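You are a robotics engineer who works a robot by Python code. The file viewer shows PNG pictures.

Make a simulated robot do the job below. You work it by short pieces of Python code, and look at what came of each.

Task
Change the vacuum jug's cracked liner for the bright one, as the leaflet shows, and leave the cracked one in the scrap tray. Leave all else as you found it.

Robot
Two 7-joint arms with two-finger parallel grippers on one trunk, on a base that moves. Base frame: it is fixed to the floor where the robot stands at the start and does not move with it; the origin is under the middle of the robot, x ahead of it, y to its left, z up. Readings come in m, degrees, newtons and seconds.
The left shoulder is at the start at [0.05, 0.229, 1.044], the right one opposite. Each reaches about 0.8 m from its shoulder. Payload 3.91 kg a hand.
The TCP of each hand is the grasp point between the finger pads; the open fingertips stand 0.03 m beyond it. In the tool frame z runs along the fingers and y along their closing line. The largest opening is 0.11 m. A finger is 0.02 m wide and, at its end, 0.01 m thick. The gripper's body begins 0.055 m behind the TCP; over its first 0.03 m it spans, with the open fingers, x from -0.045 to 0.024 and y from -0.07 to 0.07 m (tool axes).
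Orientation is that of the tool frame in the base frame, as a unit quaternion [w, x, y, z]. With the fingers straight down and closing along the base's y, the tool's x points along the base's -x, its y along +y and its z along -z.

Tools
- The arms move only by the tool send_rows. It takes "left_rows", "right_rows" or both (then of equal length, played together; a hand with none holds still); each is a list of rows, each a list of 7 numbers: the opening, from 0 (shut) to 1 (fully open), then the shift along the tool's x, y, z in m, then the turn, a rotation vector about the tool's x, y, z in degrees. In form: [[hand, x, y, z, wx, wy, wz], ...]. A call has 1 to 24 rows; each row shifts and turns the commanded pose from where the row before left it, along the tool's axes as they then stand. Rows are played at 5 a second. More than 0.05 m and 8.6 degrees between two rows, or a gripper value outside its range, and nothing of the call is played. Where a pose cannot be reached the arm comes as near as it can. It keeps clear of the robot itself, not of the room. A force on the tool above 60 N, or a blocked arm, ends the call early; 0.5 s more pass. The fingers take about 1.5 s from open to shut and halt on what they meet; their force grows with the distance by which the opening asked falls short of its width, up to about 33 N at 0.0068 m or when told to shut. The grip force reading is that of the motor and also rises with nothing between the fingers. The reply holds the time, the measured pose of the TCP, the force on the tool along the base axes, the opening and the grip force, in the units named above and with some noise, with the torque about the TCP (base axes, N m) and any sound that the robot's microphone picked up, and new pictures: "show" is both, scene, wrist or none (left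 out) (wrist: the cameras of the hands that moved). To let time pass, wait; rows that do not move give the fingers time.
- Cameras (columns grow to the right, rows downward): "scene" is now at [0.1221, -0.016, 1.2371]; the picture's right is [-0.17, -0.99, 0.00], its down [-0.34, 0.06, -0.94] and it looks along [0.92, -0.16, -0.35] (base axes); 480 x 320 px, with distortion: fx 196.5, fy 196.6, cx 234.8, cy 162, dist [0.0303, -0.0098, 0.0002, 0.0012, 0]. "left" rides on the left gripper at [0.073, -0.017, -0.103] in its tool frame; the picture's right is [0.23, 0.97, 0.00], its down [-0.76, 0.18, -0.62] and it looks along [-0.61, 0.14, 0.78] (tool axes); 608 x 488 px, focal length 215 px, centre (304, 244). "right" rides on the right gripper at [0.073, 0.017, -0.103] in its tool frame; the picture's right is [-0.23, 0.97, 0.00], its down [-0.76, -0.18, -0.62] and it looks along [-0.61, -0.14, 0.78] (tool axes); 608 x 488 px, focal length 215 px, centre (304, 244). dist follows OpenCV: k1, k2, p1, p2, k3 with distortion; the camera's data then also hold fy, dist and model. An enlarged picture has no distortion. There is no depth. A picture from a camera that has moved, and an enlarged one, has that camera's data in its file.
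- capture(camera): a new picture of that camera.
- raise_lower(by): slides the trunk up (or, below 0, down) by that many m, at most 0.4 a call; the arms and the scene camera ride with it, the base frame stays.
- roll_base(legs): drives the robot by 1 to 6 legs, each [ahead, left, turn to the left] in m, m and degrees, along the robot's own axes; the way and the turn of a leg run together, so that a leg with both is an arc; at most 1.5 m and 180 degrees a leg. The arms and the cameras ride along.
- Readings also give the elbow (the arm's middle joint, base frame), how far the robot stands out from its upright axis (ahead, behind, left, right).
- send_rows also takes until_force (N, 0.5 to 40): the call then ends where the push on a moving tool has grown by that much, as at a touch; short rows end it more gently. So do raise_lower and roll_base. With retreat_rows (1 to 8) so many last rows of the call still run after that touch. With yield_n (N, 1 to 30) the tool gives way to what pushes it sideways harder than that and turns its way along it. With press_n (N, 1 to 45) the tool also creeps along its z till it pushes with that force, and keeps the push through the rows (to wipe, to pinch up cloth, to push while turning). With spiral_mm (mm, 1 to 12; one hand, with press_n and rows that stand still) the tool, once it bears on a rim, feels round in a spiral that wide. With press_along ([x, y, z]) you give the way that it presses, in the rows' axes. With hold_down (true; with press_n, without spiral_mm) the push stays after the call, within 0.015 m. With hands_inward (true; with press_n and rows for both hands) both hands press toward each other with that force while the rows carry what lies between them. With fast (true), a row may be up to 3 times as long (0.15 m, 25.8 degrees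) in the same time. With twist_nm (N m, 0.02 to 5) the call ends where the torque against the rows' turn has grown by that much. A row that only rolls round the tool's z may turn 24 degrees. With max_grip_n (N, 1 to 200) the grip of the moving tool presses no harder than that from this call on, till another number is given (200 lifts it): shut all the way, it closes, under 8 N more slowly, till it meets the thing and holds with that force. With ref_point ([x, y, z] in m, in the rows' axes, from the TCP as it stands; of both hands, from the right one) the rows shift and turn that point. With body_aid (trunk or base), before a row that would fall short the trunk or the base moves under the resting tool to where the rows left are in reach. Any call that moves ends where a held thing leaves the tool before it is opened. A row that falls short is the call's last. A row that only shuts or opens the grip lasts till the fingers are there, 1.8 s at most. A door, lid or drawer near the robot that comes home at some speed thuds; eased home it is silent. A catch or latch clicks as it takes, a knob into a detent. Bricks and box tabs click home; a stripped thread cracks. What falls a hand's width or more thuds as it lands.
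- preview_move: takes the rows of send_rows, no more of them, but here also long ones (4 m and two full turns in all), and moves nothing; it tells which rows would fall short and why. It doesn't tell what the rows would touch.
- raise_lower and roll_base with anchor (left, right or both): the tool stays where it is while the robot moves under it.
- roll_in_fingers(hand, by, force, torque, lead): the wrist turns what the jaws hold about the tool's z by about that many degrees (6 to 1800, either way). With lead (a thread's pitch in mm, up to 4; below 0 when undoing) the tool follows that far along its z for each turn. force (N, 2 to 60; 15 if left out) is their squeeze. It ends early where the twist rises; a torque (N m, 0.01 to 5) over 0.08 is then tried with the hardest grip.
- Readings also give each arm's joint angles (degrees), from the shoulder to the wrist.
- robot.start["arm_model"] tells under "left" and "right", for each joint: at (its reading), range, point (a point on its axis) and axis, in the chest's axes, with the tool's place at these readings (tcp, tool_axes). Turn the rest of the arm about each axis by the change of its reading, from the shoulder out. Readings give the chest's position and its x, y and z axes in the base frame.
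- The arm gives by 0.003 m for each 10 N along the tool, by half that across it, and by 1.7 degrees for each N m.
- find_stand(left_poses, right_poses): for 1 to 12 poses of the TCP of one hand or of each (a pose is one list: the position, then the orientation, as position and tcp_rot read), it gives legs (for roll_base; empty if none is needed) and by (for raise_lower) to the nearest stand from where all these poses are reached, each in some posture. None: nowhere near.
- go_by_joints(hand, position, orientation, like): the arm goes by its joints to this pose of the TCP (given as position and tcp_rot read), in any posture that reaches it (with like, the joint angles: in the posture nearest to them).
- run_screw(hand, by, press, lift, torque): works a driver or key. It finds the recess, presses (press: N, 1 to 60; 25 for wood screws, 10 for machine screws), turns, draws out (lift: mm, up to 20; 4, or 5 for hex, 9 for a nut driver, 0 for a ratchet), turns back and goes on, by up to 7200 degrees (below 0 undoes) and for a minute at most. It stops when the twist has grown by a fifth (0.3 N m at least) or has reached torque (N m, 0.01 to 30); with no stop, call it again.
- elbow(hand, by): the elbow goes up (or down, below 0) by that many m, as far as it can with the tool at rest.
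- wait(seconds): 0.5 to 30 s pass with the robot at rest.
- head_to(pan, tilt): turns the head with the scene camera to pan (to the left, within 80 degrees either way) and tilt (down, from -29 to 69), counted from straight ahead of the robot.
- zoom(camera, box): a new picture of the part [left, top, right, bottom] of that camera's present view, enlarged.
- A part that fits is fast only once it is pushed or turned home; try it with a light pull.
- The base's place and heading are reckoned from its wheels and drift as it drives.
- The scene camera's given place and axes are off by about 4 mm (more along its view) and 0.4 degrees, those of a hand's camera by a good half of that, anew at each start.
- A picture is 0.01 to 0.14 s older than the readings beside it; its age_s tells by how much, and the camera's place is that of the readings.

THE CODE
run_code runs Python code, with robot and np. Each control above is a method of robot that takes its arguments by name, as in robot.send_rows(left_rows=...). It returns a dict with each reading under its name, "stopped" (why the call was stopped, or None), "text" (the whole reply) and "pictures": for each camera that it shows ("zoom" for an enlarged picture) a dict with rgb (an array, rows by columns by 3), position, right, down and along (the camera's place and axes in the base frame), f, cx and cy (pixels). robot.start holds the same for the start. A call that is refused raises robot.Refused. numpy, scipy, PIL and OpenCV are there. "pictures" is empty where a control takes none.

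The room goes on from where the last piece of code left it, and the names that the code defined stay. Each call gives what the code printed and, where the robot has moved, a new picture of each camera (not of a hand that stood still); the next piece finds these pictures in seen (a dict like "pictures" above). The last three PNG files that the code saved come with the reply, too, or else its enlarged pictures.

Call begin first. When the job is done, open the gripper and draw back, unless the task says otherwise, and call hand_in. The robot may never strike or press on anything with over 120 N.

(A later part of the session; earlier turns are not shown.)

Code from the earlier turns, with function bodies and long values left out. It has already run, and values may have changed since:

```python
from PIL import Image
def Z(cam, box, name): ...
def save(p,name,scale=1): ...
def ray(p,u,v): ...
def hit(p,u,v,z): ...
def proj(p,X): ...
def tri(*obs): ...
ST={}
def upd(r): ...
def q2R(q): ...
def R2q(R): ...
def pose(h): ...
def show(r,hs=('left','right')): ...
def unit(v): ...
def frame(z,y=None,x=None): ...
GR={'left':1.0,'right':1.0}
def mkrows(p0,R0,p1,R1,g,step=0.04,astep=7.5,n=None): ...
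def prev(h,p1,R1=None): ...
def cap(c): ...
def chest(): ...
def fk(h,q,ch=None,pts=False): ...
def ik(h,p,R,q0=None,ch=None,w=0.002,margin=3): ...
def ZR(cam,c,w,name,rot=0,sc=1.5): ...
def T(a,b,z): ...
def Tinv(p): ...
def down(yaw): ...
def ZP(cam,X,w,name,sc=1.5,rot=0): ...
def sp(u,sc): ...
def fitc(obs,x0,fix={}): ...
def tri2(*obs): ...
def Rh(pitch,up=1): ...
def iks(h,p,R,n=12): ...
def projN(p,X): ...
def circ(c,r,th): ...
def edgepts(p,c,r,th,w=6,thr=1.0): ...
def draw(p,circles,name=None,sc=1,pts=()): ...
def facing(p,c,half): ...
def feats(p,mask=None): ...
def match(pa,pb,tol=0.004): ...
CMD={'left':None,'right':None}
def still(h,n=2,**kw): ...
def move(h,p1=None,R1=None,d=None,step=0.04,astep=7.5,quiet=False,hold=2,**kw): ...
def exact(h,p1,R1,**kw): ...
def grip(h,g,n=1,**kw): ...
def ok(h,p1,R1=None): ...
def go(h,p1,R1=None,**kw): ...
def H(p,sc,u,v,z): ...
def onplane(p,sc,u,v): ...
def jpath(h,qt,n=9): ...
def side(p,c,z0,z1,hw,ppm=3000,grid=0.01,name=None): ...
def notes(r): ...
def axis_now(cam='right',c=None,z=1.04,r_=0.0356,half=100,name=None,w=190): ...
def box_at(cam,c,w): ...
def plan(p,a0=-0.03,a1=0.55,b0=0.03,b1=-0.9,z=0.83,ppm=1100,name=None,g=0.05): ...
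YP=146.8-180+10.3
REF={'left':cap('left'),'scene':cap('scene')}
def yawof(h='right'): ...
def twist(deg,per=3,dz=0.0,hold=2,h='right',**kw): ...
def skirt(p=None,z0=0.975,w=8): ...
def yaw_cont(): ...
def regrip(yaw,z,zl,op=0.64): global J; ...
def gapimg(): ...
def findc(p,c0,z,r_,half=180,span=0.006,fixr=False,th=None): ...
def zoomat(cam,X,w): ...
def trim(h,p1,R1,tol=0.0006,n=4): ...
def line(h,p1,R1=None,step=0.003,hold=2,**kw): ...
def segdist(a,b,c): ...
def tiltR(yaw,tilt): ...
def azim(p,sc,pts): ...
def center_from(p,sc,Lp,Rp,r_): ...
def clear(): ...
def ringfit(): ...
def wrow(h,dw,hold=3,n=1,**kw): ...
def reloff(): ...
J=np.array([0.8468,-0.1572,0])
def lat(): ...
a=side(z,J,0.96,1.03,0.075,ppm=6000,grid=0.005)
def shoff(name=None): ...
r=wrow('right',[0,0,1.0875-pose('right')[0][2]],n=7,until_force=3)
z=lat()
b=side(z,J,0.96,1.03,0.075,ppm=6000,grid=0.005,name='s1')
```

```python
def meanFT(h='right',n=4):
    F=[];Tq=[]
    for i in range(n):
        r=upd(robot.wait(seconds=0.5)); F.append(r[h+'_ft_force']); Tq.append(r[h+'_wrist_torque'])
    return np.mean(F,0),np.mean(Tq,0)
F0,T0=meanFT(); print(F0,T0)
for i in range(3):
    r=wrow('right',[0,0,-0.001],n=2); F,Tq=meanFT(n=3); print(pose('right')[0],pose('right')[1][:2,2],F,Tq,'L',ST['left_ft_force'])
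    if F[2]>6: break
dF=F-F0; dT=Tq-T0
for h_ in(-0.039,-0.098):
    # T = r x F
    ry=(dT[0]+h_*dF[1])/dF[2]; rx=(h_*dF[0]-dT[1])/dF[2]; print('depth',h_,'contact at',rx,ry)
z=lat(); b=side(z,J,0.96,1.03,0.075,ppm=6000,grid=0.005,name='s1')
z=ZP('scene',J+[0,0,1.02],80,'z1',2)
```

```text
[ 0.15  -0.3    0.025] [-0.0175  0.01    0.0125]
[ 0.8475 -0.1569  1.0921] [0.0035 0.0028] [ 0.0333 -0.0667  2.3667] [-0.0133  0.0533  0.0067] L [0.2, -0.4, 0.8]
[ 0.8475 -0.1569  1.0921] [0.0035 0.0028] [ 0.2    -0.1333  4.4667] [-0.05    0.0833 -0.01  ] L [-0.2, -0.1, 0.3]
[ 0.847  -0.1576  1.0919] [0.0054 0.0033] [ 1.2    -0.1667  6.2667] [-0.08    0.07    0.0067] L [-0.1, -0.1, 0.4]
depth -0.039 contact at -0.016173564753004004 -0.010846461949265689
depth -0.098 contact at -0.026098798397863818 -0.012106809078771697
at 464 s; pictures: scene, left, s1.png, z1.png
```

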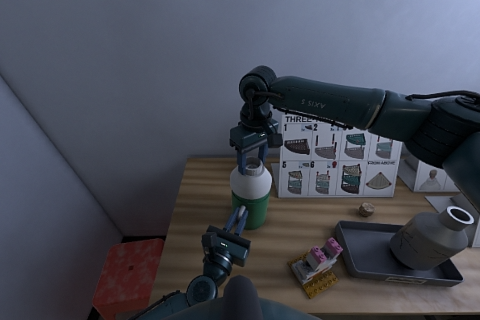

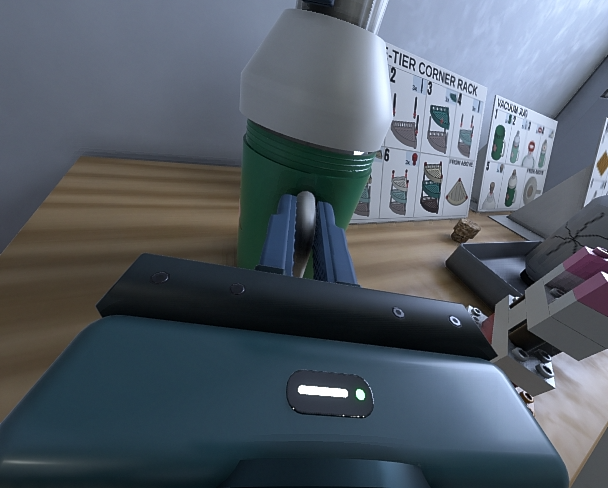

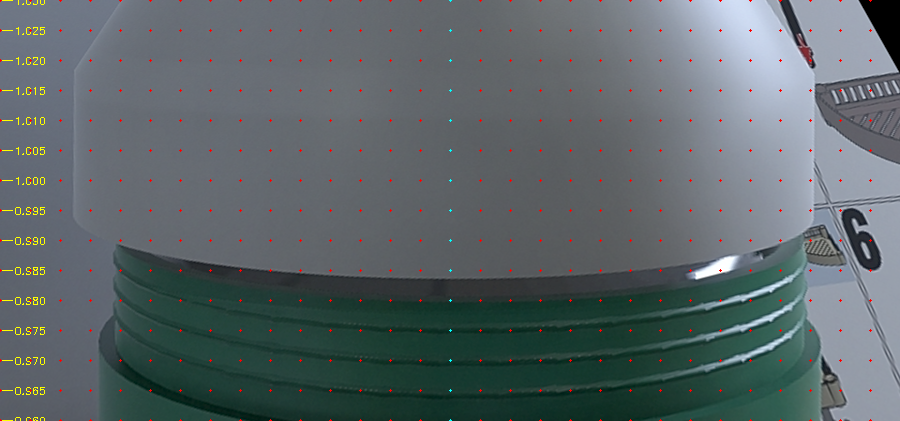

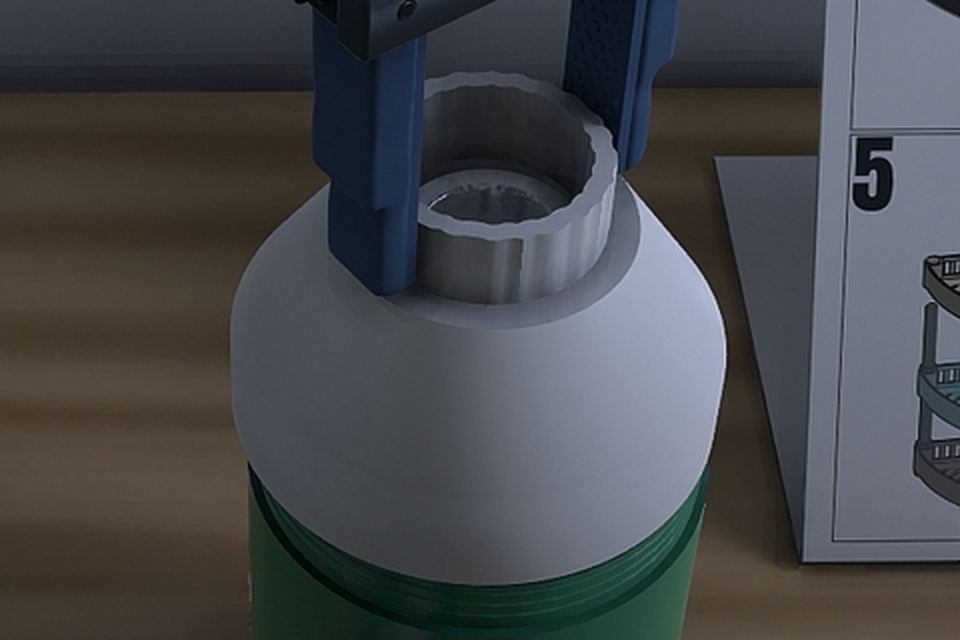

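```python
r=wrow('right',[0,0,0.005],n=3); print(pose('right')[0],ST['right_ft_force'])
for i in range(4):
    d,e,e2=shoff(); d=d+0.0019*pose('right')[1][:2,0]; print(pose('right')[0],'offset mm',(d*1000).round(2),e,e2,ST['right_ft_force'])
    if np.linalg.norm(d)<0.0005: break
    wrow('right',[d[0]*0.7,d[1]*0.7,0])
r=wrow('right',[0,0,1.076-pose('right')[0][2]],n=18,until_force=3); show(r)
print(shoff('z1'))
z=lat(); b=side(z,J,0.96,1.03,0.075,ppm=6000,grid=0.005,name='s1')
```

```text
[ 0.8471 -0.1567  1.094 ] [-0.5, -0.5, -0.7]
[ 0.8471 -0.1567  1.094 ] offset mm [-1.56 -0.73] 0.02 0.22 [-0.5, -0.5, -0.7]
[ 0.8468 -0.1572  1.0941] offset mm [-1.21 -1.09] 0.1 0.15 [-0.4, -0.1, -1.6]
[ 0.845  -0.1565  1.094 ] offset mm [ 0.21 -0.26] 0.09 0.18 [-0.3, -0.1, -0.1]
  NOTE: ["stopped in row 9 (right hand): the force on the tool changed by as much as was asked; the commanded pose now lies on the row's line, as far along as the tool got"]
t 469.7 stopped: stopped in row 9 (right hand): the force on the tool changed by as much as was asked; the commanded pose now lies on the row's line, as far along as the tool got
  left [ 0.763  -0.104   0.9561] z [ 0.838 -0.545 -0.004] y [-0.545 -0.838 -0.002] F [0.4, -0.2, 0.0] T [0.03, 0.04, 0.0] open 0.0137 grip 33.1
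  right [ 0.8471 -0.1571  1.0881] z [ 0.003  0.003 -1.   ] y [-0.431  0.902  0.001] F [0.2, -0.1, 0.0] T [0.01, 0.09, 0.0] open 0.0568 grip 31.4
(array([0.0011, 0.0008]), 0.07, 0.23)
at 470 s; pictures: scene, right, left, z1.png, s1.png
```

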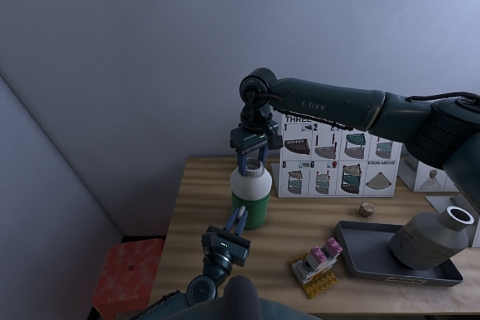

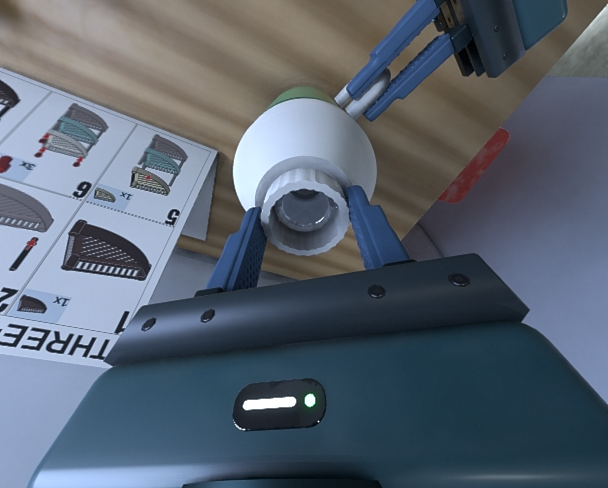

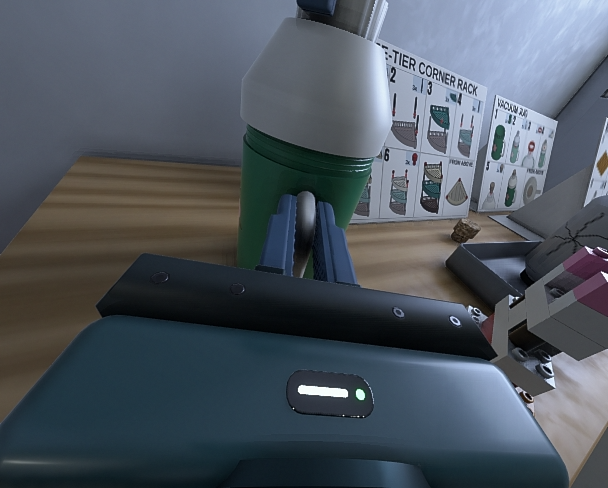

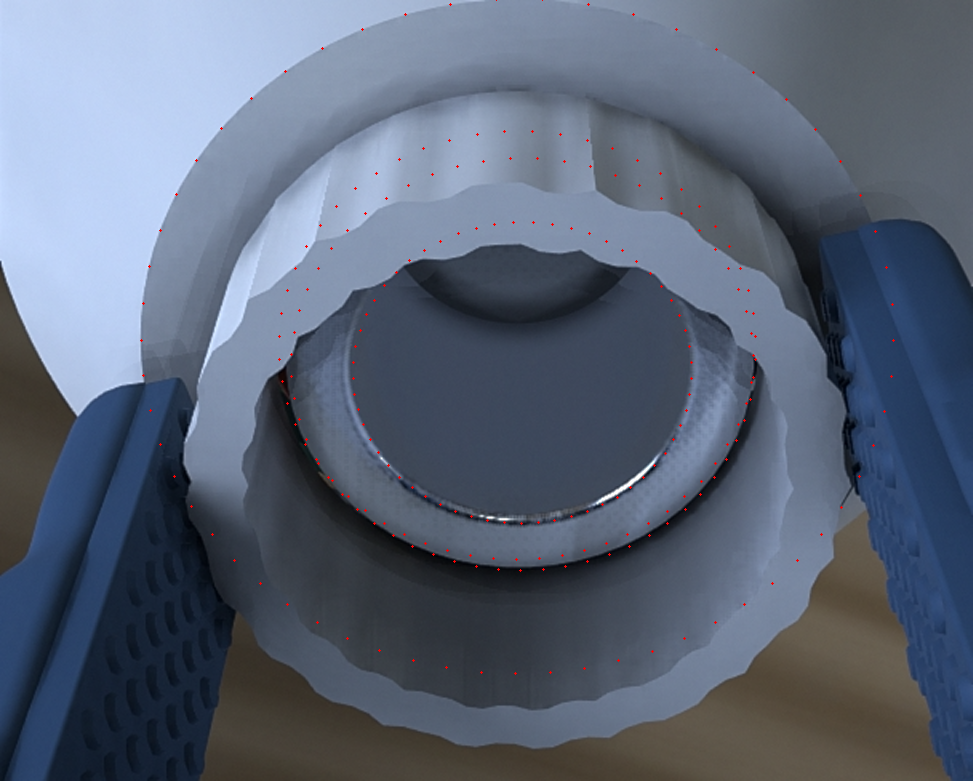

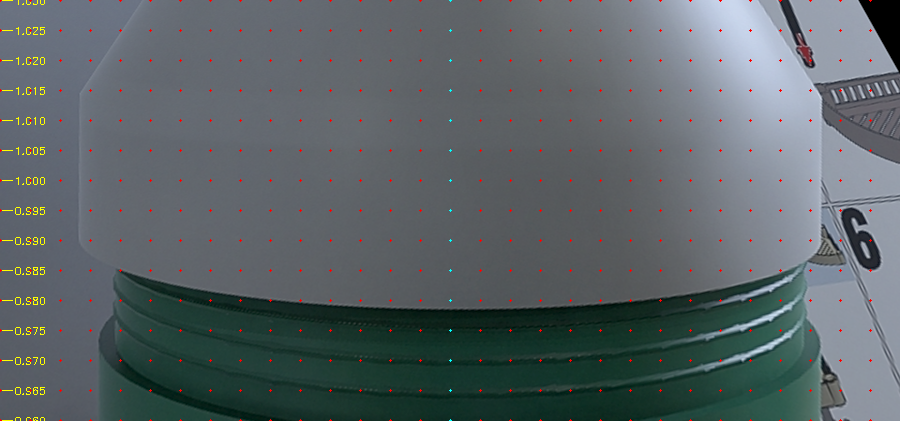

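```python
def probe(h_=-0.098,fmax=4):
    r=wrow('right',[0,0,0.001],n=1); F0,T0=meanFT(n=3)
    for i in range(5):
        r=wrow('right',[0,0,-0.001],n=2); F,Tq=meanFT(n=2); print(pose('right')[0],F.round(1),Tq.round(2))
        if F[2]>fmax: break
    dF=F-F0; dT=Tq-T0
    ry=(dT[0]+h_*dF[1])/dF[2]; rx=(h_*dF[0]-dT[1])/dF[2]; print('base',F0.round(1),T0.round(2),'contact at',round(rx,3),round(ry,3)); return np.array([rx,ry])
u=probe()
z=lat(); b=side(z,J,0.96,1.03,0.075,ppm=6000,grid=0.005,name='s1')
```

```text
[ 0.8448 -0.1569  1.089 ] [-0.1 -0.  -0.2] [ 0.    0.   -0.02]
[ 0.8448 -0.1568  1.0884] [0.2 0.8 1.7] [-0.04  0.06  0.02]
[ 0.8447 -0.1567  1.0883] [0.6 0.1 2.6] [-0.11  0.04  0.  ]
[ 0.8461 -0.1583  1.0848] [-1.2 -0.8 -0.7] [-0.08  0.04  0.  ]
[ 0.8462 -0.1574  1.0842] [ 0.2 -0.4 -0.1] [-0.02  0.02 -0.02]
base [-0.1  0.2 -0.6] [ 0.03 -0.02 -0.01] contact at -0.129 0.028
at 483 s; pictures: scene, right, s1.png
```

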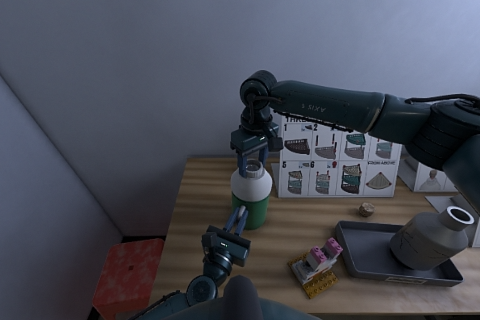

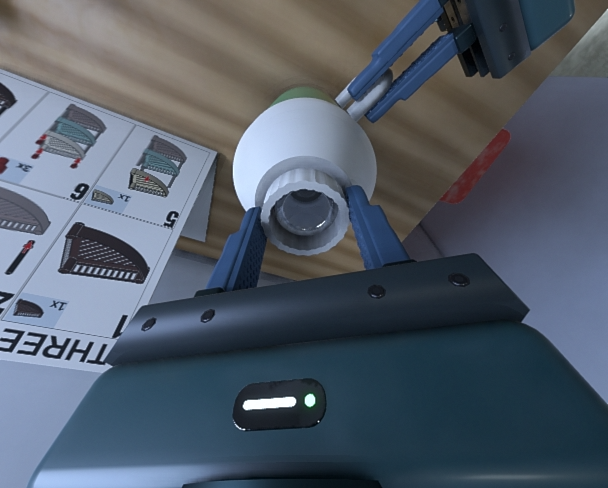

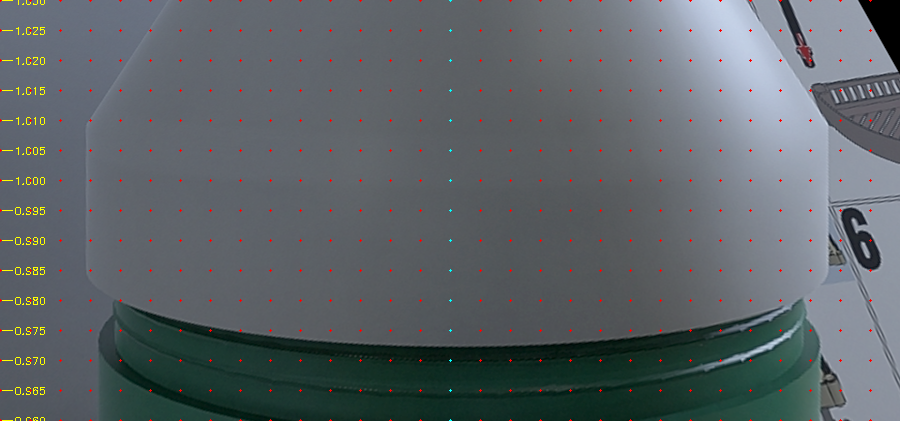

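```python
for i in range(8):
    r=wrow('right',[0,0,-0.001],n=2); print(pose('right')[0],r['right_ft_force'],r['right_wrist_torque'])
    if r['right_ft_force'][2]>3: break
def gapimg(): return robot.zoom(camera='left',box=[235,115,395,243])['pictures']['zoom']['rgb'][:280]
ims=[gapimg()]
Y1=yaw_cont()
for i in range(5):
    r=twist(-24,6,dz=-0.00024,twist_nm=0.4,hold=3); ims.append(gapimg())
    if r['stopped']: break
while len(ims)<6: ims.append(ims[0]*0)
Image.fromarray(np.hstack([np.vstack(ims[:3]),np.vstack(ims[3:])])).save('m.png')
```

```text
[ 0.8462 -0.1574  1.0843] [0.4, -0.8, -0.6] [-0.03, -0.02, 0.0]
[ 0.8443 -0.1582  1.0834] [-0.6, -0.7, 0.5] [0.01, 0.02, 0.01]
[ 0.8441 -0.1583  1.0834] [0.2, -0.2, 2.5] [-0.02, -0.03, 0.03]
[ 0.8441 -0.1583  1.0834] [-0.4, -0.9, 4.8] [0.03, 0.03, 0.03]
yaw 12.1 p [ 0.844  -0.158   1.0831] zt [0.006 0.   ] F [0.0, -0.9, 6.7] T [-0.06, 0.06, 0.03] op 0.0568 | L [0.7, 1.1, 1.3] [0.03, -0.01, -0.01] [ 0.763  -0.1041  0.9561]
yaw -12.1 p [ 0.8455 -0.1582  1.0807] zt [ 0.004 -0.001] F [0.0, -0.6, 4.2] T [-0.04, 0.04, 0.01] op 0.0568 | L [0.4, -0.4, 0.1] [0.02, -0.01, 0.03] [ 0.763  -0.1041  0.9561]
yaw -36.0 p [ 0.8456 -0.1579  1.0805] zt [ 0.002 -0.001] F [0.5, -1.4, 5.9] T [-0.05, 0.06, 0.04] op 0.0568 | L [1.4, -0.3, -1.7] [0.01, -0.01, -0.02] [ 0.763  -0.104   0.9561]
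yaw -59.9 p [ 0.8458 -0.1578  1.0802] zt [ 0.002 -0.001] F [0.0, 0.1, 5.9] T [-0.08, 0.05, 0.04] op 0.0568 | L [-0.5, 0.6, 0.2] [-0.01, -0.01, 0.03] [ 0.763  -0.104   0.9561]
yaw -83.9 p [ 0.846  -0.1573  1.0825] zt [ 0.001 -0.001] F [0.6, -0.1, 5.8] T [0.0, 0.07, 0.01] op 0.0568 | L [0.1, 0.2, 0.5] [0.03, -0.03, 0.03] [ 0.763  -0.104   0.9561]
at 494 s; pictures: scene, right, left, m.png
```

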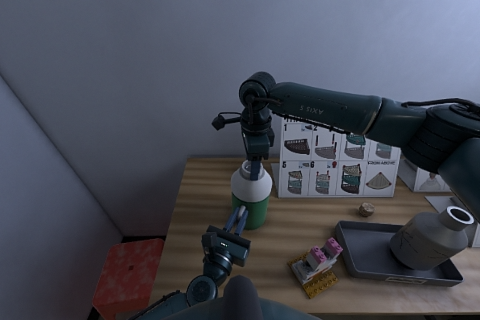

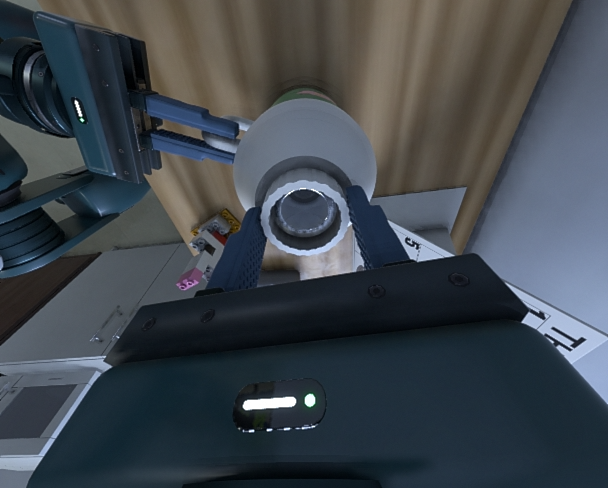

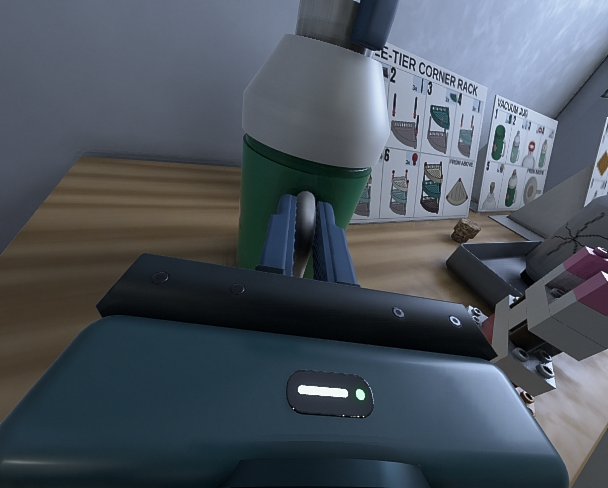

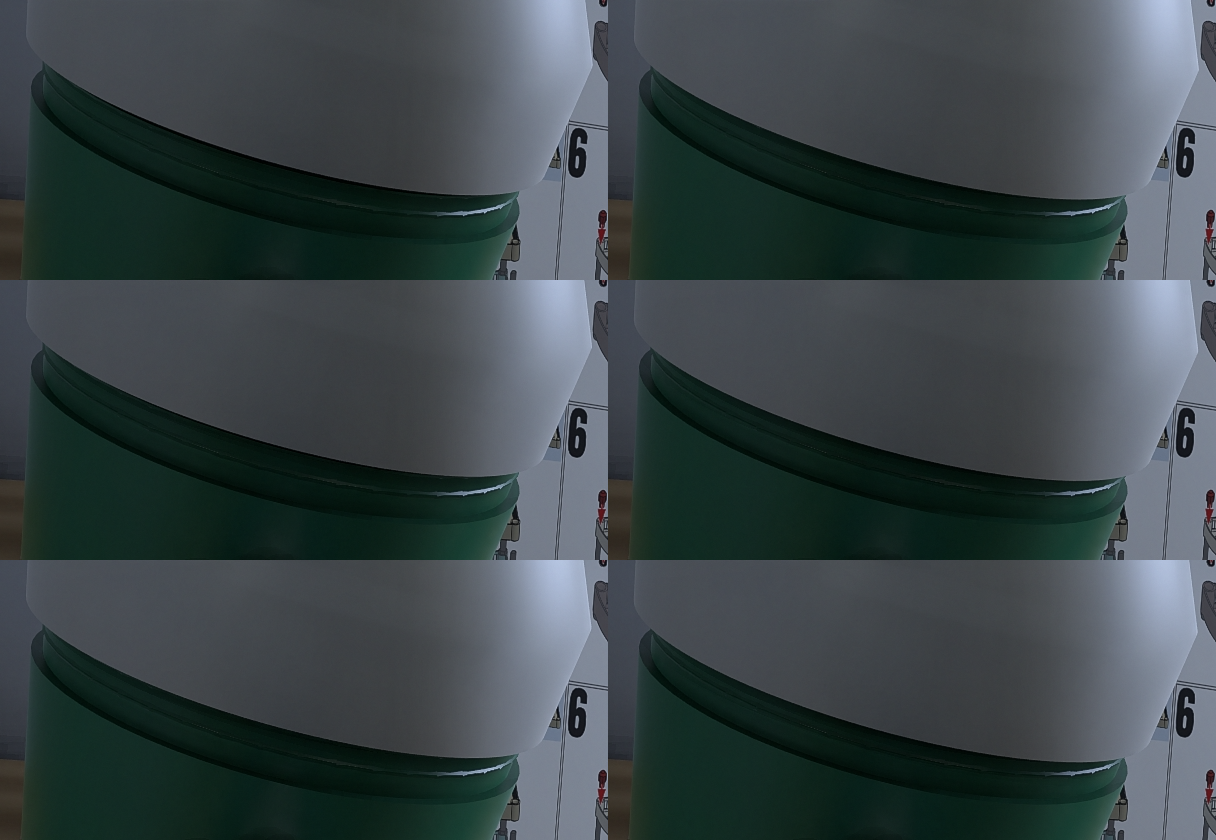

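```python
for i in range(3):
    r=twist(-40,6,dz=-0.00036,twist_nm=0.3,hold=2)
    if r['stopped']: break
IN=Y1-yaw_cont(); print('turned in',IN)
def regrip2(yaw,dz=0.0,op=0.64):
    p0,R0=pose('right'); grip('right',op); CMD['right']=None
    dy=yaw-yaw_cont(); n=int(np.ceil(abs(dy)/20)); upd(robot.send_rows(right_rows=[[op,0,0,0,0,0,-dy/n]]*n+[[op,0,0,0,0,0,0]]*2))
    p_=pose('right')[0]; zz=zoomat('right',p_+[0,0,-0.03],190)
    zl_=1.0485-0.0095*IN/900
    x,e=findc(zz,J,zl_,0.0357,70,span=0.004); c=np.array([x[0],x[1],0])-0.0013*down(yaw)[:,1]; print('axis',x,e,c)
    trim('right',c+[0,0,zl_+0.0335],down(yaw),tol=0.0009,n=3)
    grip('right',0.0,max_grip_n=200); show(still('right',3))
ims=[gapimg()]
for k in range(2):
    if r['stopped']: break
    regrip2(36); Y1=yaw_cont()
    for i in range(5):
        r=twist(-48,6,dz=-0.0006 if i==0 else -0.0005,twist_nm=0.3,hold=2)
        if r['stopped']: break
    IN+=Y1-yaw_cont(); print('turned in',IN); ims.append(gapimg())
Image.fromarray(np.vstack(ims)).save('m.png')
```

```text
yaw -123.8 p [ 0.8463 -0.1577  1.0821] zt [0.002 0.001] F [0.4, 1.4, 6.6] T [-0.03, 0.11, 0.03] op 0.0568 | L [0.6, 0.0, -0.1] [0.07, 0.04, 0.01] [ 0.7629 -0.104   0.9561]
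yaw -164.0 p [ 0.8461 -0.1575  1.0817] zt [ 0.004 -0.002] F [3.5, -0.8, 4.8] T [-0.07, 0.06, 0.03] op 0.0568 | L [-0.5, 0.7, -0.6] [-0.01, -0.06, -0.05] [ 0.7625 -0.1026  0.9572]
yaw 156.1 p [ 0.8461 -0.1579  1.0812] zt [ 0.002 -0.001] F [1.8, -0.6, 8.3] T [-0.01, 0.13, 0.02] op 0.0568 | L [-0.4, -0.2, 0.1] [0.05, -0.02, -0.01] [ 0.7625 -0.1026  0.9572]
turned in 239.7310854869785
t 501.1 stopped: None
  right [ 0.8461 -0.1579  1.0812] z [ 0.001 -0.002 -1.   ] y [-0.562 -0.827  0.001] F [-0.3, 0.2, 0.5] T [0.0, -0.01, -0.01] open 0.0709 grip 0.1
axis [ 0.8472 -0.1562  1.046   0.0361] 0.03 [ 0.8477 -0.1574  0.    ]
trim 2 err mm [-0.1  0.5  0.4] deg [ 0.14 -0.09 -0.16] F [0.8, 0.5, 0.5]
t 507.8 stopped: None
  right [ 0.8475 -0.1569  1.0799] z [ 0.002  0.002 -1.   ] y [-0.431  0.902  0.002] F [-0.8, 0.0, 0.7] T [0.0, 0.0, 0.0] open 0.0567 grip 32.7
t 508.5 stopped: None
  left [ 0.7627 -0.1027  0.9572] z [ 0.836 -0.549 -0.002] y [-0.549 -0.836 -0.001] F [-0.4, 0.3, -0.8] T [-0.01, 0.01, -0.01] open 0.0137 grip 32.8
  right [ 0.8475 -0.1569  1.0799] z [ 0.002  0.002 -1.   ] y [-0.431  0.902  0.002] F [0.4, -0.3, -0.5] T [-0.02, -0.01, 0.02] open 0.0567 grip 32.7
yaw -12.1 p [ 0.8475 -0.158   1.0786] zt [-0.001 -0.004] F [-0.7, -2.6, 1.1] T [0.03, -0.02, 0.02] op 0.0567 | L [-0.4, 2.6, 0.5] [-0.19, 0.0, 0.09] [ 0.7629 -0.1024  0.9574]
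yaw -60.2 p [ 0.8473 -0.1573  1.0767] zt [ 0.003 -0.007] F [-2.1, -3.7, 1.8] T [-0.16, 0.04, 0.06] op 0.0567 | L [1.4, 2.5, 0.9] [-0.15, 0.05, 0.18] [ 0.7629 -0.1025  0.9574]
yaw -108.2 p [ 0.8464 -0.1591  1.0779] zt [-0.005 -0.008] F [-3.9, -3.8, 2.7] T [-0.24, 0.01, 0.04] op 0.0567 | L [2.7, 1.8, 1.2] [-0.08, 0.14, 0.23] [ 0.7619 -0.103   0.9576]
yaw -156.3 p [ 0.8455 -0.1568  1.0773] zt [-0.005 -0.005] F [-4.0, -2.3, 2.5] T [-0.12, 0.2, 0.05] op 0.0567 | L [3.5, 1.2, -1.1] [-0.01, 0.06, 0.19] [ 0.7618 -0.1031  0.9574]
yaw 155.9 p [ 0.8463 -0.1564  1.0761] zt [-0.007 -0.002] F [-3.9, 0.0, 3.9] T [-0.1, 0.0, 0.03] op 0.0567 | L [3.4, 0.8, -0.6] [0.03, 0.06, 0.2] [ 0.762  -0.1032  0.9575]
turned in 479.7155952278972
t 520.5 stopped: None
  right [ 0.8458 -0.1564  1.076 ] z [-0.003 -0.001 -1.   ] y [-0.566 -0.825  0.003] F [-1.0, 0.0, -0.6] T [0.0, -0.01, -0.02] open 0.0708 grip 0.0
axis [ 0.8489 -0.1558  1.0434  0.0362] 0.08 [ 0.8495 -0.157   0.    ]
trim 2 err mm [-0.3  0.4  0.7] deg [ 0.14 -0.09  0.07] F [0.2, -0.3, 0.6]
t 526.5 stopped: None
  right [ 0.8477 -0.1579  1.0777] z [-0.     0.002 -1.   ] y [-0.435  0.901  0.002] F [-0.6, 1.6, 0.1] T [-0.07, 0.01, 0.02] open 0.057 grip 33.2
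t 527.2 stopped: None
  left [ 0.7616 -0.1033  0.9571] z [ 0.838 -0.545 -0.004] y [-0.545 -0.838 -0.002] F [0.8, 0.1, 0.9] T [0.03, -0.06, 0.07] open 0.0137 grip 32.9
  right [ 0.8477 -0.1579  1.0777] z [-0.     0.002 -1.   ] y [-0.435  0.901  0.002] F [0.0, 0.3, 0.3] T [-0.05, 0.03, 0.0] open 0.057 grip 32.9
yaw -12.3 p [ 0.8488 -0.1589  1.0769] zt [ 0.002 -0.   ] F [-0.7, -2.3, 2.1] T [0.06, -0.02, 0.03] op 0.057 | L [2.0, 0.9, -0.5] [0.0, 0.0, 0.03] [ 0.7617 -0.1032  0.9571]
yaw -59.9 p [ 0.8471 -0.1592  1.0773] zt [ 0.002 -0.001] F [-2.6, -3.8, 2.6] T [-0.17, -0.05, 0.06] op 0.057 | L [2.0, 0.9, 0.3] [-0.01, 0.03, 0.1] [ 0.7617 -0.1033  0.9572]
yaw -107.9 p [ 0.8469 -0.158   1.0754] zt [-0.001 -0.005] F [-4.9, -2.3, 3.2] T [0.0, 0.24, 0.06] op 0.057 | L [1.6, 1.1, -0.5] [-0.13, 0.1, 0.23] [ 0.7621 -0.103   0.9575]
yaw -155.7 p [ 0.847  -0.1574  1.077 ] zt [-0.005 -0.005] F [-7.6, -0.8, 3.0] T [0.01, 0.18, 0.05] op 0.057 | L [3.4, -1.1, 1.0] [0.0, 0.25, 0.23] [ 0.7641 -0.104   0.9572]
yaw 156.2 p [ 0.8463 -0.1562  1.0752] zt [-0.005 -0.003] F [-6.0, 0.5, 4.5] T [0.01, 0.24, 0.03] op 0.057 | L [4.7, -1.2, -0.1] [0.05, 0.12, 0.23] [ 0.764  -0.104   0.9569]
turned in 719.56097924581
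at 538 s; pictures: scene, right, left, m.png
```

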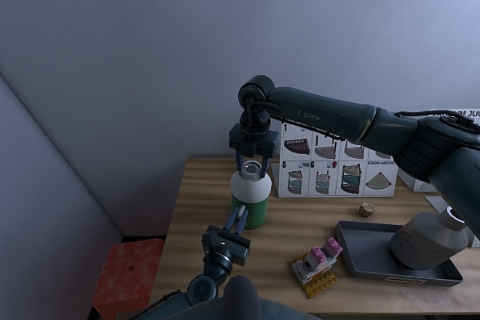

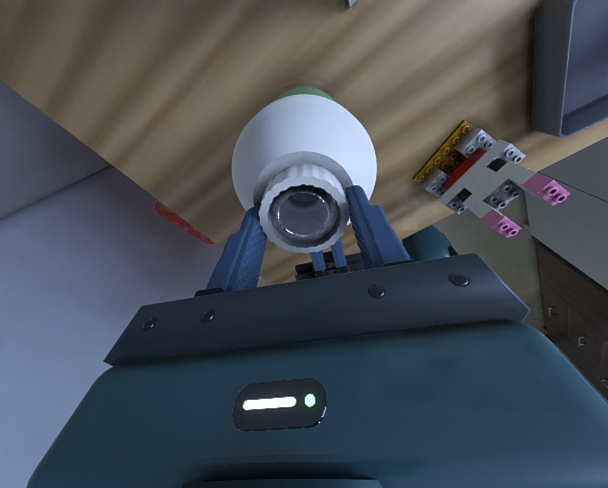

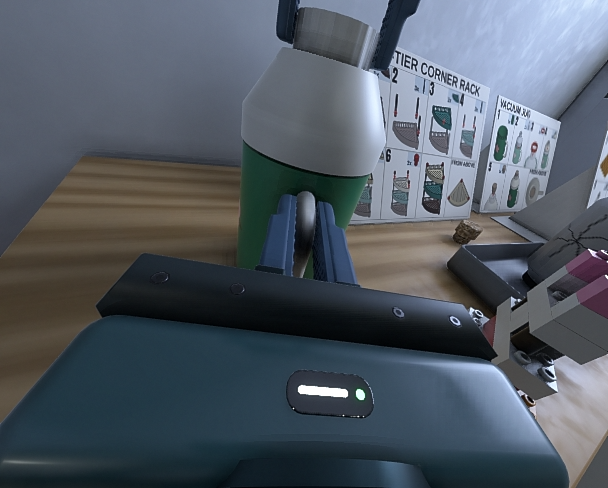

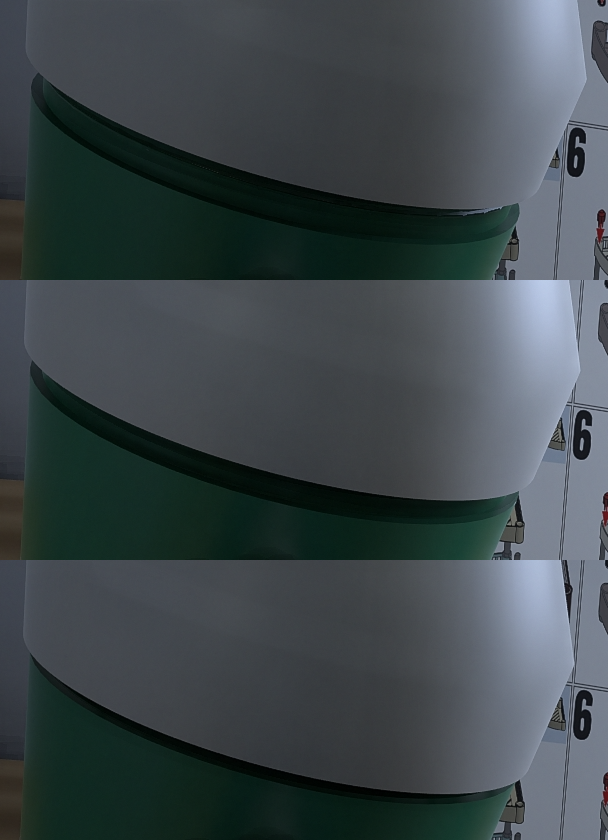

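```python
def regrip2(yaw,op=0.64):
    p0,R0=pose('right'); grip('right',op); CMD['right']=None
    dy=yaw-yaw_cont(); n=int(np.ceil(abs(dy)/20)); upd(robot.send_rows(right_rows=[[op,0,0,0,0,0,-dy/n]]*n+[[op,0,0,0,0,0,0]]*2))
    p_=pose('right')[0]; zz=zoomat('right',p_+[0,0,-0.03],190)
    zl_=1.0505-0.0095*IN/900
    x,e=findc(zz,J,zl_,0.0357,70,span=0.004); c=np.array([x[0],x[1],0])-0.0013*down(yaw)[:,1]+0.0005*down(yaw)[:,0]; print('axis',x,e,c)
    trim('right',c+[0,0,zl_+0.0315],down(yaw),tol=0.0009,n=3)
    grip('right',0.0,max_grip_n=200); show(still('right',3))
regrip2(-23); Y1=yaw_cont()
for i in range(3):
    r=twist(-40,5,dz=-0.0004,twist_nm=0.25,hold=2)
    if r['stopped']: break
for i in range(14):
    r=twist(-6,2,dz=-0.00006,twist_nm=0.3,hold=3); print('   in',round(IN+Y1-yaw_cont(),1))
    if r['stopped'] or r['right_wrist_torque'][2]>0.3: break
z=robot.zoom(camera='left',box=[230,60,400,196])['pictures']['zoom']
Image.fromarray(np.hstack([REF['zl2']['rgb'],z['rgb']])).save('m.png')
```

```text
t 539.5 stopped: None
  right [ 0.8458 -0.1562  1.0751] z [-0.001 -0.002 -1.   ] y [-0.562 -0.827  0.002] F [0.4, 0.3, -0.6] T [-0.02, -0.01, 0.0] open 0.0709 grip 0.0
axis [ 0.8472 -0.157   1.0429  0.0358] 0.04 [ 0.8461 -0.1578  0.    ]
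trim 2 err mm [-1.  -0.6  0.5] deg [ 0.17 -0.65  0.31] F [0.1, 0.0, 0.1]
t 545.8 stopped: None
  right [ 0.8455 -0.158   1.0748] z [ 0.009  0.002 -1.   ] y [0.546 0.838 0.006] F [0.0, 0.5, -0.2] T [0.04, -0.02, -0.06] open 0.0569 grip 33.3
t 546.5 stopped: None
  left [ 0.7619 -0.1029  0.9562] z [ 0.838 -0.546 -0.003] y [-0.546 -0.838 -0.001] F [-0.7, 0.2, 0.4] T [0.01, -0.01, -0.04] open 0.0137 grip 32.9
  right [ 0.8455 -0.158   1.0749] z [ 0.009  0.002 -1.   ] y [0.546 0.838 0.006] F [-0.5, 0.0, -0.2] T [0.01, -0.05, -0.01] open 0.0569 grip 33.3
yaw -63.0 p [ 0.8454 -0.1579  1.0744] zt [ 0.006 -0.005] F [0.2, 0.4, 0.4] T [0.01, 0.02, 0.04] op 0.0569 | L [0.3, 0.8, -0.2] [0.03, 0.01, -0.03] [ 0.7619 -0.1029  0.9562]
yaw -102.9 p [ 0.8455 -0.159   1.0736] zt [ 0.006 -0.006] F [1.5, 0.9, 0.2] T [-0.18, -0.03, 0.02] op 0.0569 | L [-0.6, -1.1, 0.3] [0.04, -0.08, -0.04] [ 0.7618 -0.1029  0.9562]
yaw -142.6 p [ 0.8458 -0.1577  1.0737] zt [ 0.003 -0.003] F [0.7, -0.3, 2.7] T [0.0, 0.03, 0.06] op 0.0569 | L [0.0, -0.8, -0.5] [-0.03, -0.02, -0.11] [ 0.7619 -0.1028  0.9562]
yaw -148.6 p [ 0.8458 -0.1577  1.0736] zt [ 0.003 -0.006] F [0.2, 0.6, -0.2] T [0.02, 0.02, 0.05] op 0.0569 | L [0.5, -0.3, -1.1] [-0.02, -0.04, -0.1] [ 0.7619 -0.1028  0.9562]
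   in 845.4
yaw -154.9 p [ 0.8459 -0.1575  1.0736] zt [-0.001 -0.006] F [1.2, -2.8, 2.2] T [-0.04, 0.13, 0.01] op 0.0569 | L [0.8, 0.5, 0.3] [-0.11, 0.03, -0.06] [ 0.7619 -0.1028  0.9562]
   in 851.6
yaw -160.8 p [ 0.8458 -0.1577  1.0735] zt [ 0.    -0.006] F [0.9, 0.4, 2.4] T [-0.07, 0.06, 0.04] op 0.0569 | L [-0.5, 0.3, 0.4] [0.02, 0.02, -0.05] [ 0.7618 -0.1028  0.9562]
   in 857.5
yaw -166.7 p [ 0.8458 -0.1576  1.0734] zt [ 0.    -0.006] F [1.0, -0.1, 3.1] T [-0.04, 0.0, 0.03] op 0.0569 | L [0.3, -0.5, 0.2] [-0.02, 0.0, -0.04] [ 0.7618 -0.1028  0.9562]
   in 863.5
yaw -172.6 p [ 0.8458 -0.1577  1.0734] zt [-0.    -0.004] F [0.6, 0.3, -0.1] T [-0.07, 0.02, 0.0] op 0.0569 | L [-0.8, -0.7, 0.6] [0.0, 0.0, -0.06] [ 0.7618 -0.1028  0.9562]
   in 869.3
yaw -178.8 p [ 0.8456 -0.1573  1.0745] zt [ 0.002 -0.006] F [2.9, 0.1, 0.5] T [-0.03, -0.01, 0.06] op 0.0569 | L [-1.3, -0.5, 0.2] [-0.01, -0.06, -0.09] [ 0.7616 -0.1028  0.9562]
   in 875.5
yaw 175.6 p [ 0.8461 -0.1571  1.0743] zt [ 0.001 -0.006] F [1.7, -0.2, 0.2] T [-0.01, -0.02, 0.01] op 0.0569 | L [-0.7, -0.2, 0.2] [0.04, 0.01, -0.07] [ 0.7618 -0.1027  0.9562]
   in 881.2
yaw 169.3 p [ 0.846  -0.1571  1.0742] zt [ 0.003 -0.005] F [1.9, -2.0, 0.0] T [-0.27, 0.04, 0.03] op 0.0569 | L [-1.1, 0.2, 0.4] [-0.01, -0.05, -0.06] [ 0.7617 -0.1027  0.9562]
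   in 887.4
yaw 163.2 p [ 0.8458 -0.1572  1.0742] zt [ 0.001 -0.004] F [1.5, 0.3, 0.3] T [-0.21, 0.27, 0.0] op 0.0569 | L [-0.8, -0.2, 1.0] [0.03, -0.04, -0.02] [ 0.7616 -0.1027  0.9562]
   in 893.5
yaw 157.2 p [ 0.8459 -0.1572  1.0741] zt [ 0.001 -0.004] F [1.3, -0.2, 0.6] T [-0.22, 0.26, 0.0] op 0.0569 | L [-1.3, 0.7, -0.1] [0.04, -0.02, -0.07] [ 0.7617 -0.1027  0.9563]
   in 899.6
yaw 151.3 p [ 0.8453 -0.1589  1.0728] zt [ 0.001 -0.003] F [1.0, 0.9, 0.0] T [0.04, 0.01, 0.02] op 0.0569 | L [-1.6, -1.1, 1.0] [0.02, 0.01, -0.15] [ 0.7619 -0.1032  0.9564]
   in 905.5
yaw 145.7 p [ 0.8452 -0.1586  1.0726] zt [ 0.    -0.004] F [1.5, 1.3, 0.6] T [0.03, 0.05, 0.11] op 0.0569 | L [-0.4, -1.0, 0.5] [-0.01, -0.07, -0.16] [ 0.762  -0.103   0.9562]
   in 911.0
yaw 139.9 p [ 0.8453 -0.1587  1.0726] zt [ 0.    -0.004] F [1.4, 0.8, -0.3] T [-0.02, 0.02, 0.19] op 0.0569 | L [0.4, 0.5, 0.5] [0.01, -0.04, -0.25] [ 0.7621 -0.1029  0.9562]
   in 916.9
yaw 134.0 p [ 0.8453 -0.1587  1.0726] zt [ 0.002 -0.005] F [-0.7, 0.9, -0.1] T [0.02, 0.21, 0.3] op 0.0569 | L [0.4, -0.3, -0.1] [0.02, -0.07, -0.27] [ 0.7622 -0.1029  0.9562]
   in 922.8
at 572 s; pictures: scene, right, left, m.png
```

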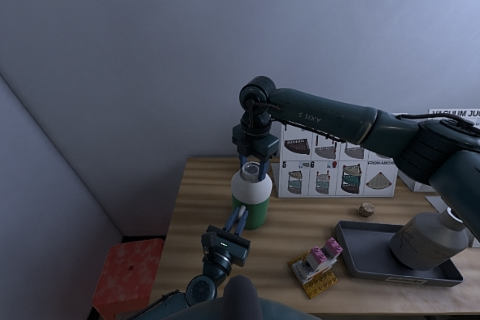

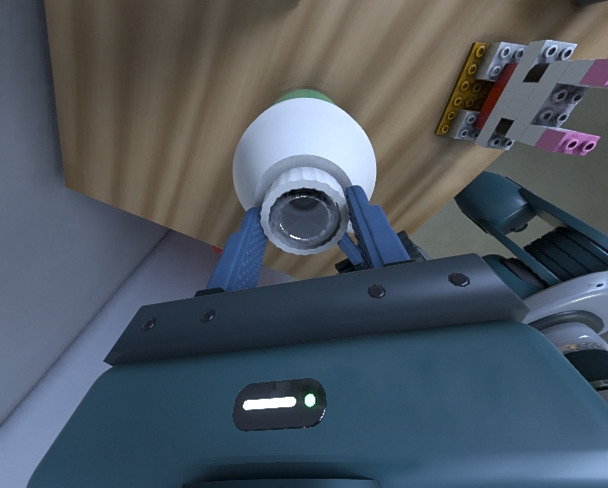

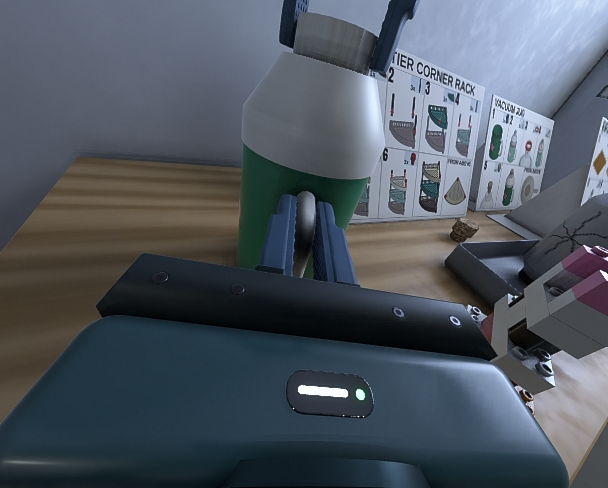

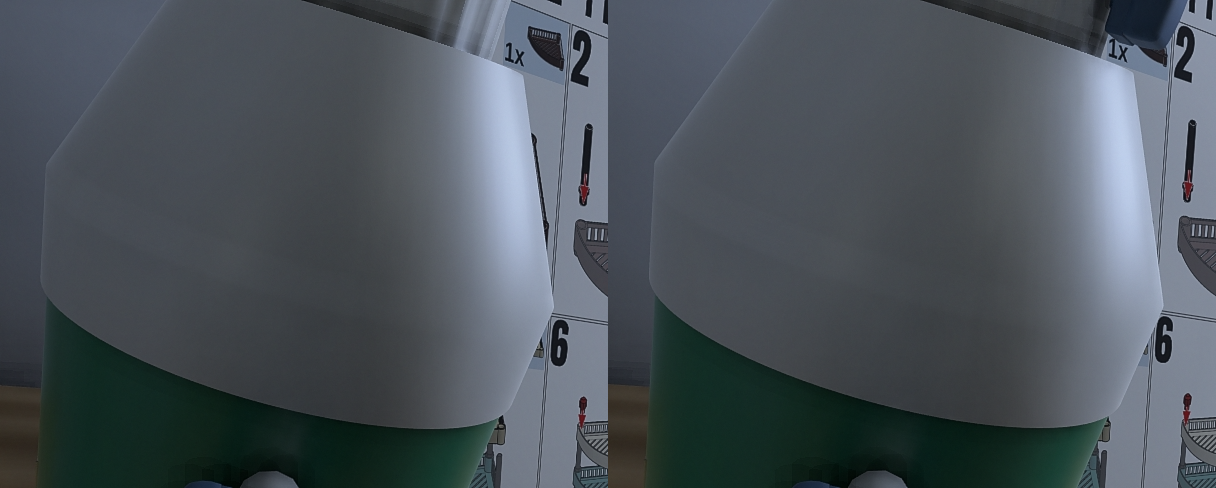

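```python
for i in range(6):
    r=twist(-3,1,dz=-0.00003,twist_nm=0.25,hold=4); print('   in',round(IN+Y1-yaw_cont(),1))
    if r['stopped'] or r['right_wrist_torque'][2]>0.44: break
z=robot.zoom(camera='left',box=[230,60,400,196])['pictures']['zoom']
Image.fromarray(np.hstack([REF['zl2']['rgb'],z['rgb']])).save('m.png')
```

```text
yaw 131.0 p [ 0.8455 -0.1585  1.0728] zt [-0.002 -0.003] F [-2.0, 0.2, -0.9] T [-0.13, 0.09, 0.28] op 0.0569 | L [0.5, 1.0, 1.6] [0.02, -0.09, -0.2] [ 0.7624 -0.1027  0.9564]
   in 925.8
yaw 127.8 p [ 0.8452 -0.1588  1.0726] zt [ 0.002 -0.001] F [-1.9, -0.6, -0.9] T [-0.14, 0.18, 0.3] op 0.0569 | L [0.6, -0.4, 0.3] [0.01, -0.14, -0.24] [ 0.7622 -0.1029  0.9562]
   in 929.0
yaw 125.9 p [ 0.8453 -0.159   1.0726] zt [ 0.001 -0.003] F [0.1, -1.6, -0.5] T [0.05, 0.08, -0.03] op 0.0569 | L [0.3, 0.8, 0.3] [0.02, -0.01, 0.05] [ 0.7623 -0.1028  0.9561]
  NOTE: ['stopped in row 4 (right hand): the torque grew by the amount asked; the commanded pose is now the measured one']
   in 930.9
at 576 s; pictures: scene, right, left, m.png
```

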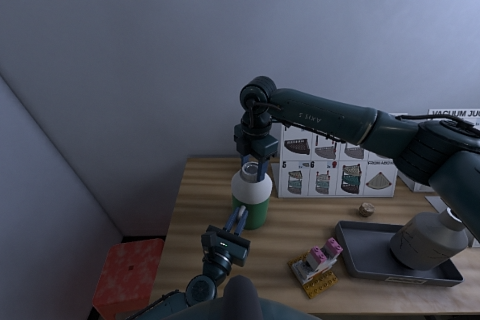

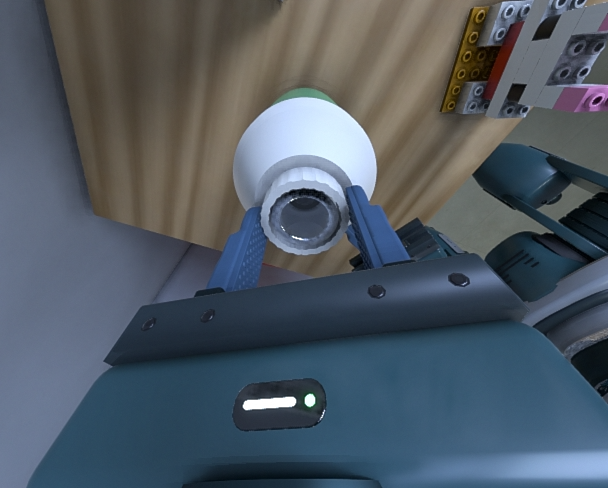

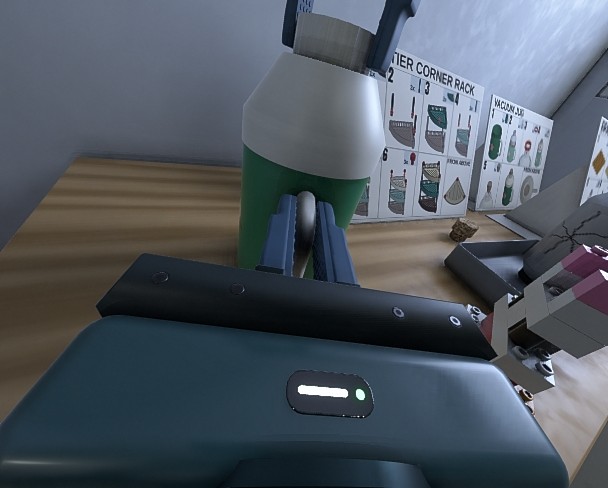

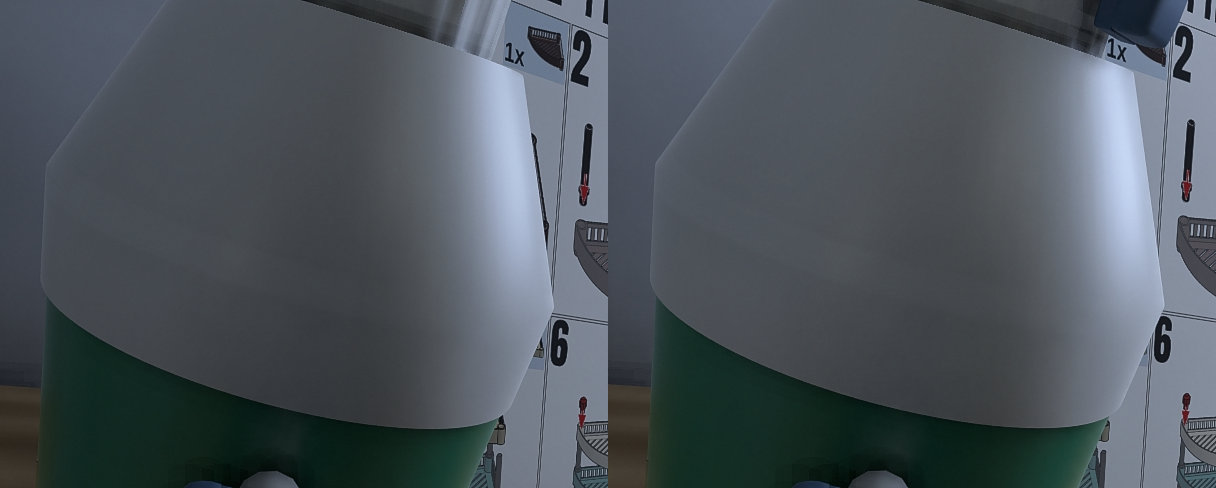

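```python
y0=yaw_cont(); r=twist(-3,0.5,twist_nm=0.45,hold=2); print('more',round(y0-yaw_cont(),2))
r=grip('right',0.68); CMD['right']=None
r=move('right',d=[0,0,0.05],step=0.012,quiet=True)
dy=YP-yaw_cont(); n=int(np.ceil(abs(dy)/20)); upd(robot.send_rows(right_rows=[[GR['right'],0,0,0,0,0,-dy/n]]*n+[[GR['right'],0,0,0,0,0,0]]*2)); CMD['right']=None
r=exact('right',J+[0,0,1.12],down(YP))
zz=zoomat('right',J+[0,0,1.04],150)
xm,e=findc(zz,J,1.053,0.0165,175); print('mouth',xm,e)
xs,e=findc(zz,J,1.040,0.0357,80); print('ledge',xs,e)
draw(zz,[(xm[:3],xm[3]),(xs[:3],xs[3])],'z1',1.3)
z=robot.zoom(camera='scene',box=box_at('scene',proj(cap('scene'),J+[0,0,1.01]),80))['pictures']['zoom']
Image.fromarray(np.hstack([REF['zs']['rgb'],z['rgb']])).resize((1440,480),Image.LANCZOS).save('m.png')
```

```text
yaw 125.2 p [ 0.8446 -0.1598  1.0722] zt [-0.003  0.002] F [-0.4, -0.5, -0.2] T [0.01, 0.04, 0.03] op 0.0569 | L [0.0, -0.2, -0.1] [0.06, 0.05, 0.01] [ 0.7627 -0.1026  0.957 ]
  NOTE: ['stopped in row 5 (right hand): the torque grew by the amount asked; the commanded pose is now the measured one']
more 0.67
t 578.9 stopped: None
  right [ 0.8454 -0.1593  1.0708] z [-0.001  0.003 -1.   ] y [-0.907 -0.421 -0.001] F [0.8, 0.4, 0.3] T [0.0, 0.0, 0.0] open 0.0751 grip 0.0
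t 585.1 stopped: None
  right [ 0.8482 -0.1562  1.1196] z [-0.002  0.001 -1.   ] y [ 0.546  0.838 -0.001] F [0.4, 1.1, 0.6] T [0.04, 0.0, 0.03] open 0.0751 grip 0.1
   err mm [ 1.4  1.  -0.4] deg [0.03 0.11 0.1 ]
mouth [ 0.8456 -0.1593  1.053   0.0168] 0.29
ledge [ 0.8448 -0.1593  1.04    0.0357] 0.05
at 585 s; pictures: scene, right, left, z1.png, m.png
```

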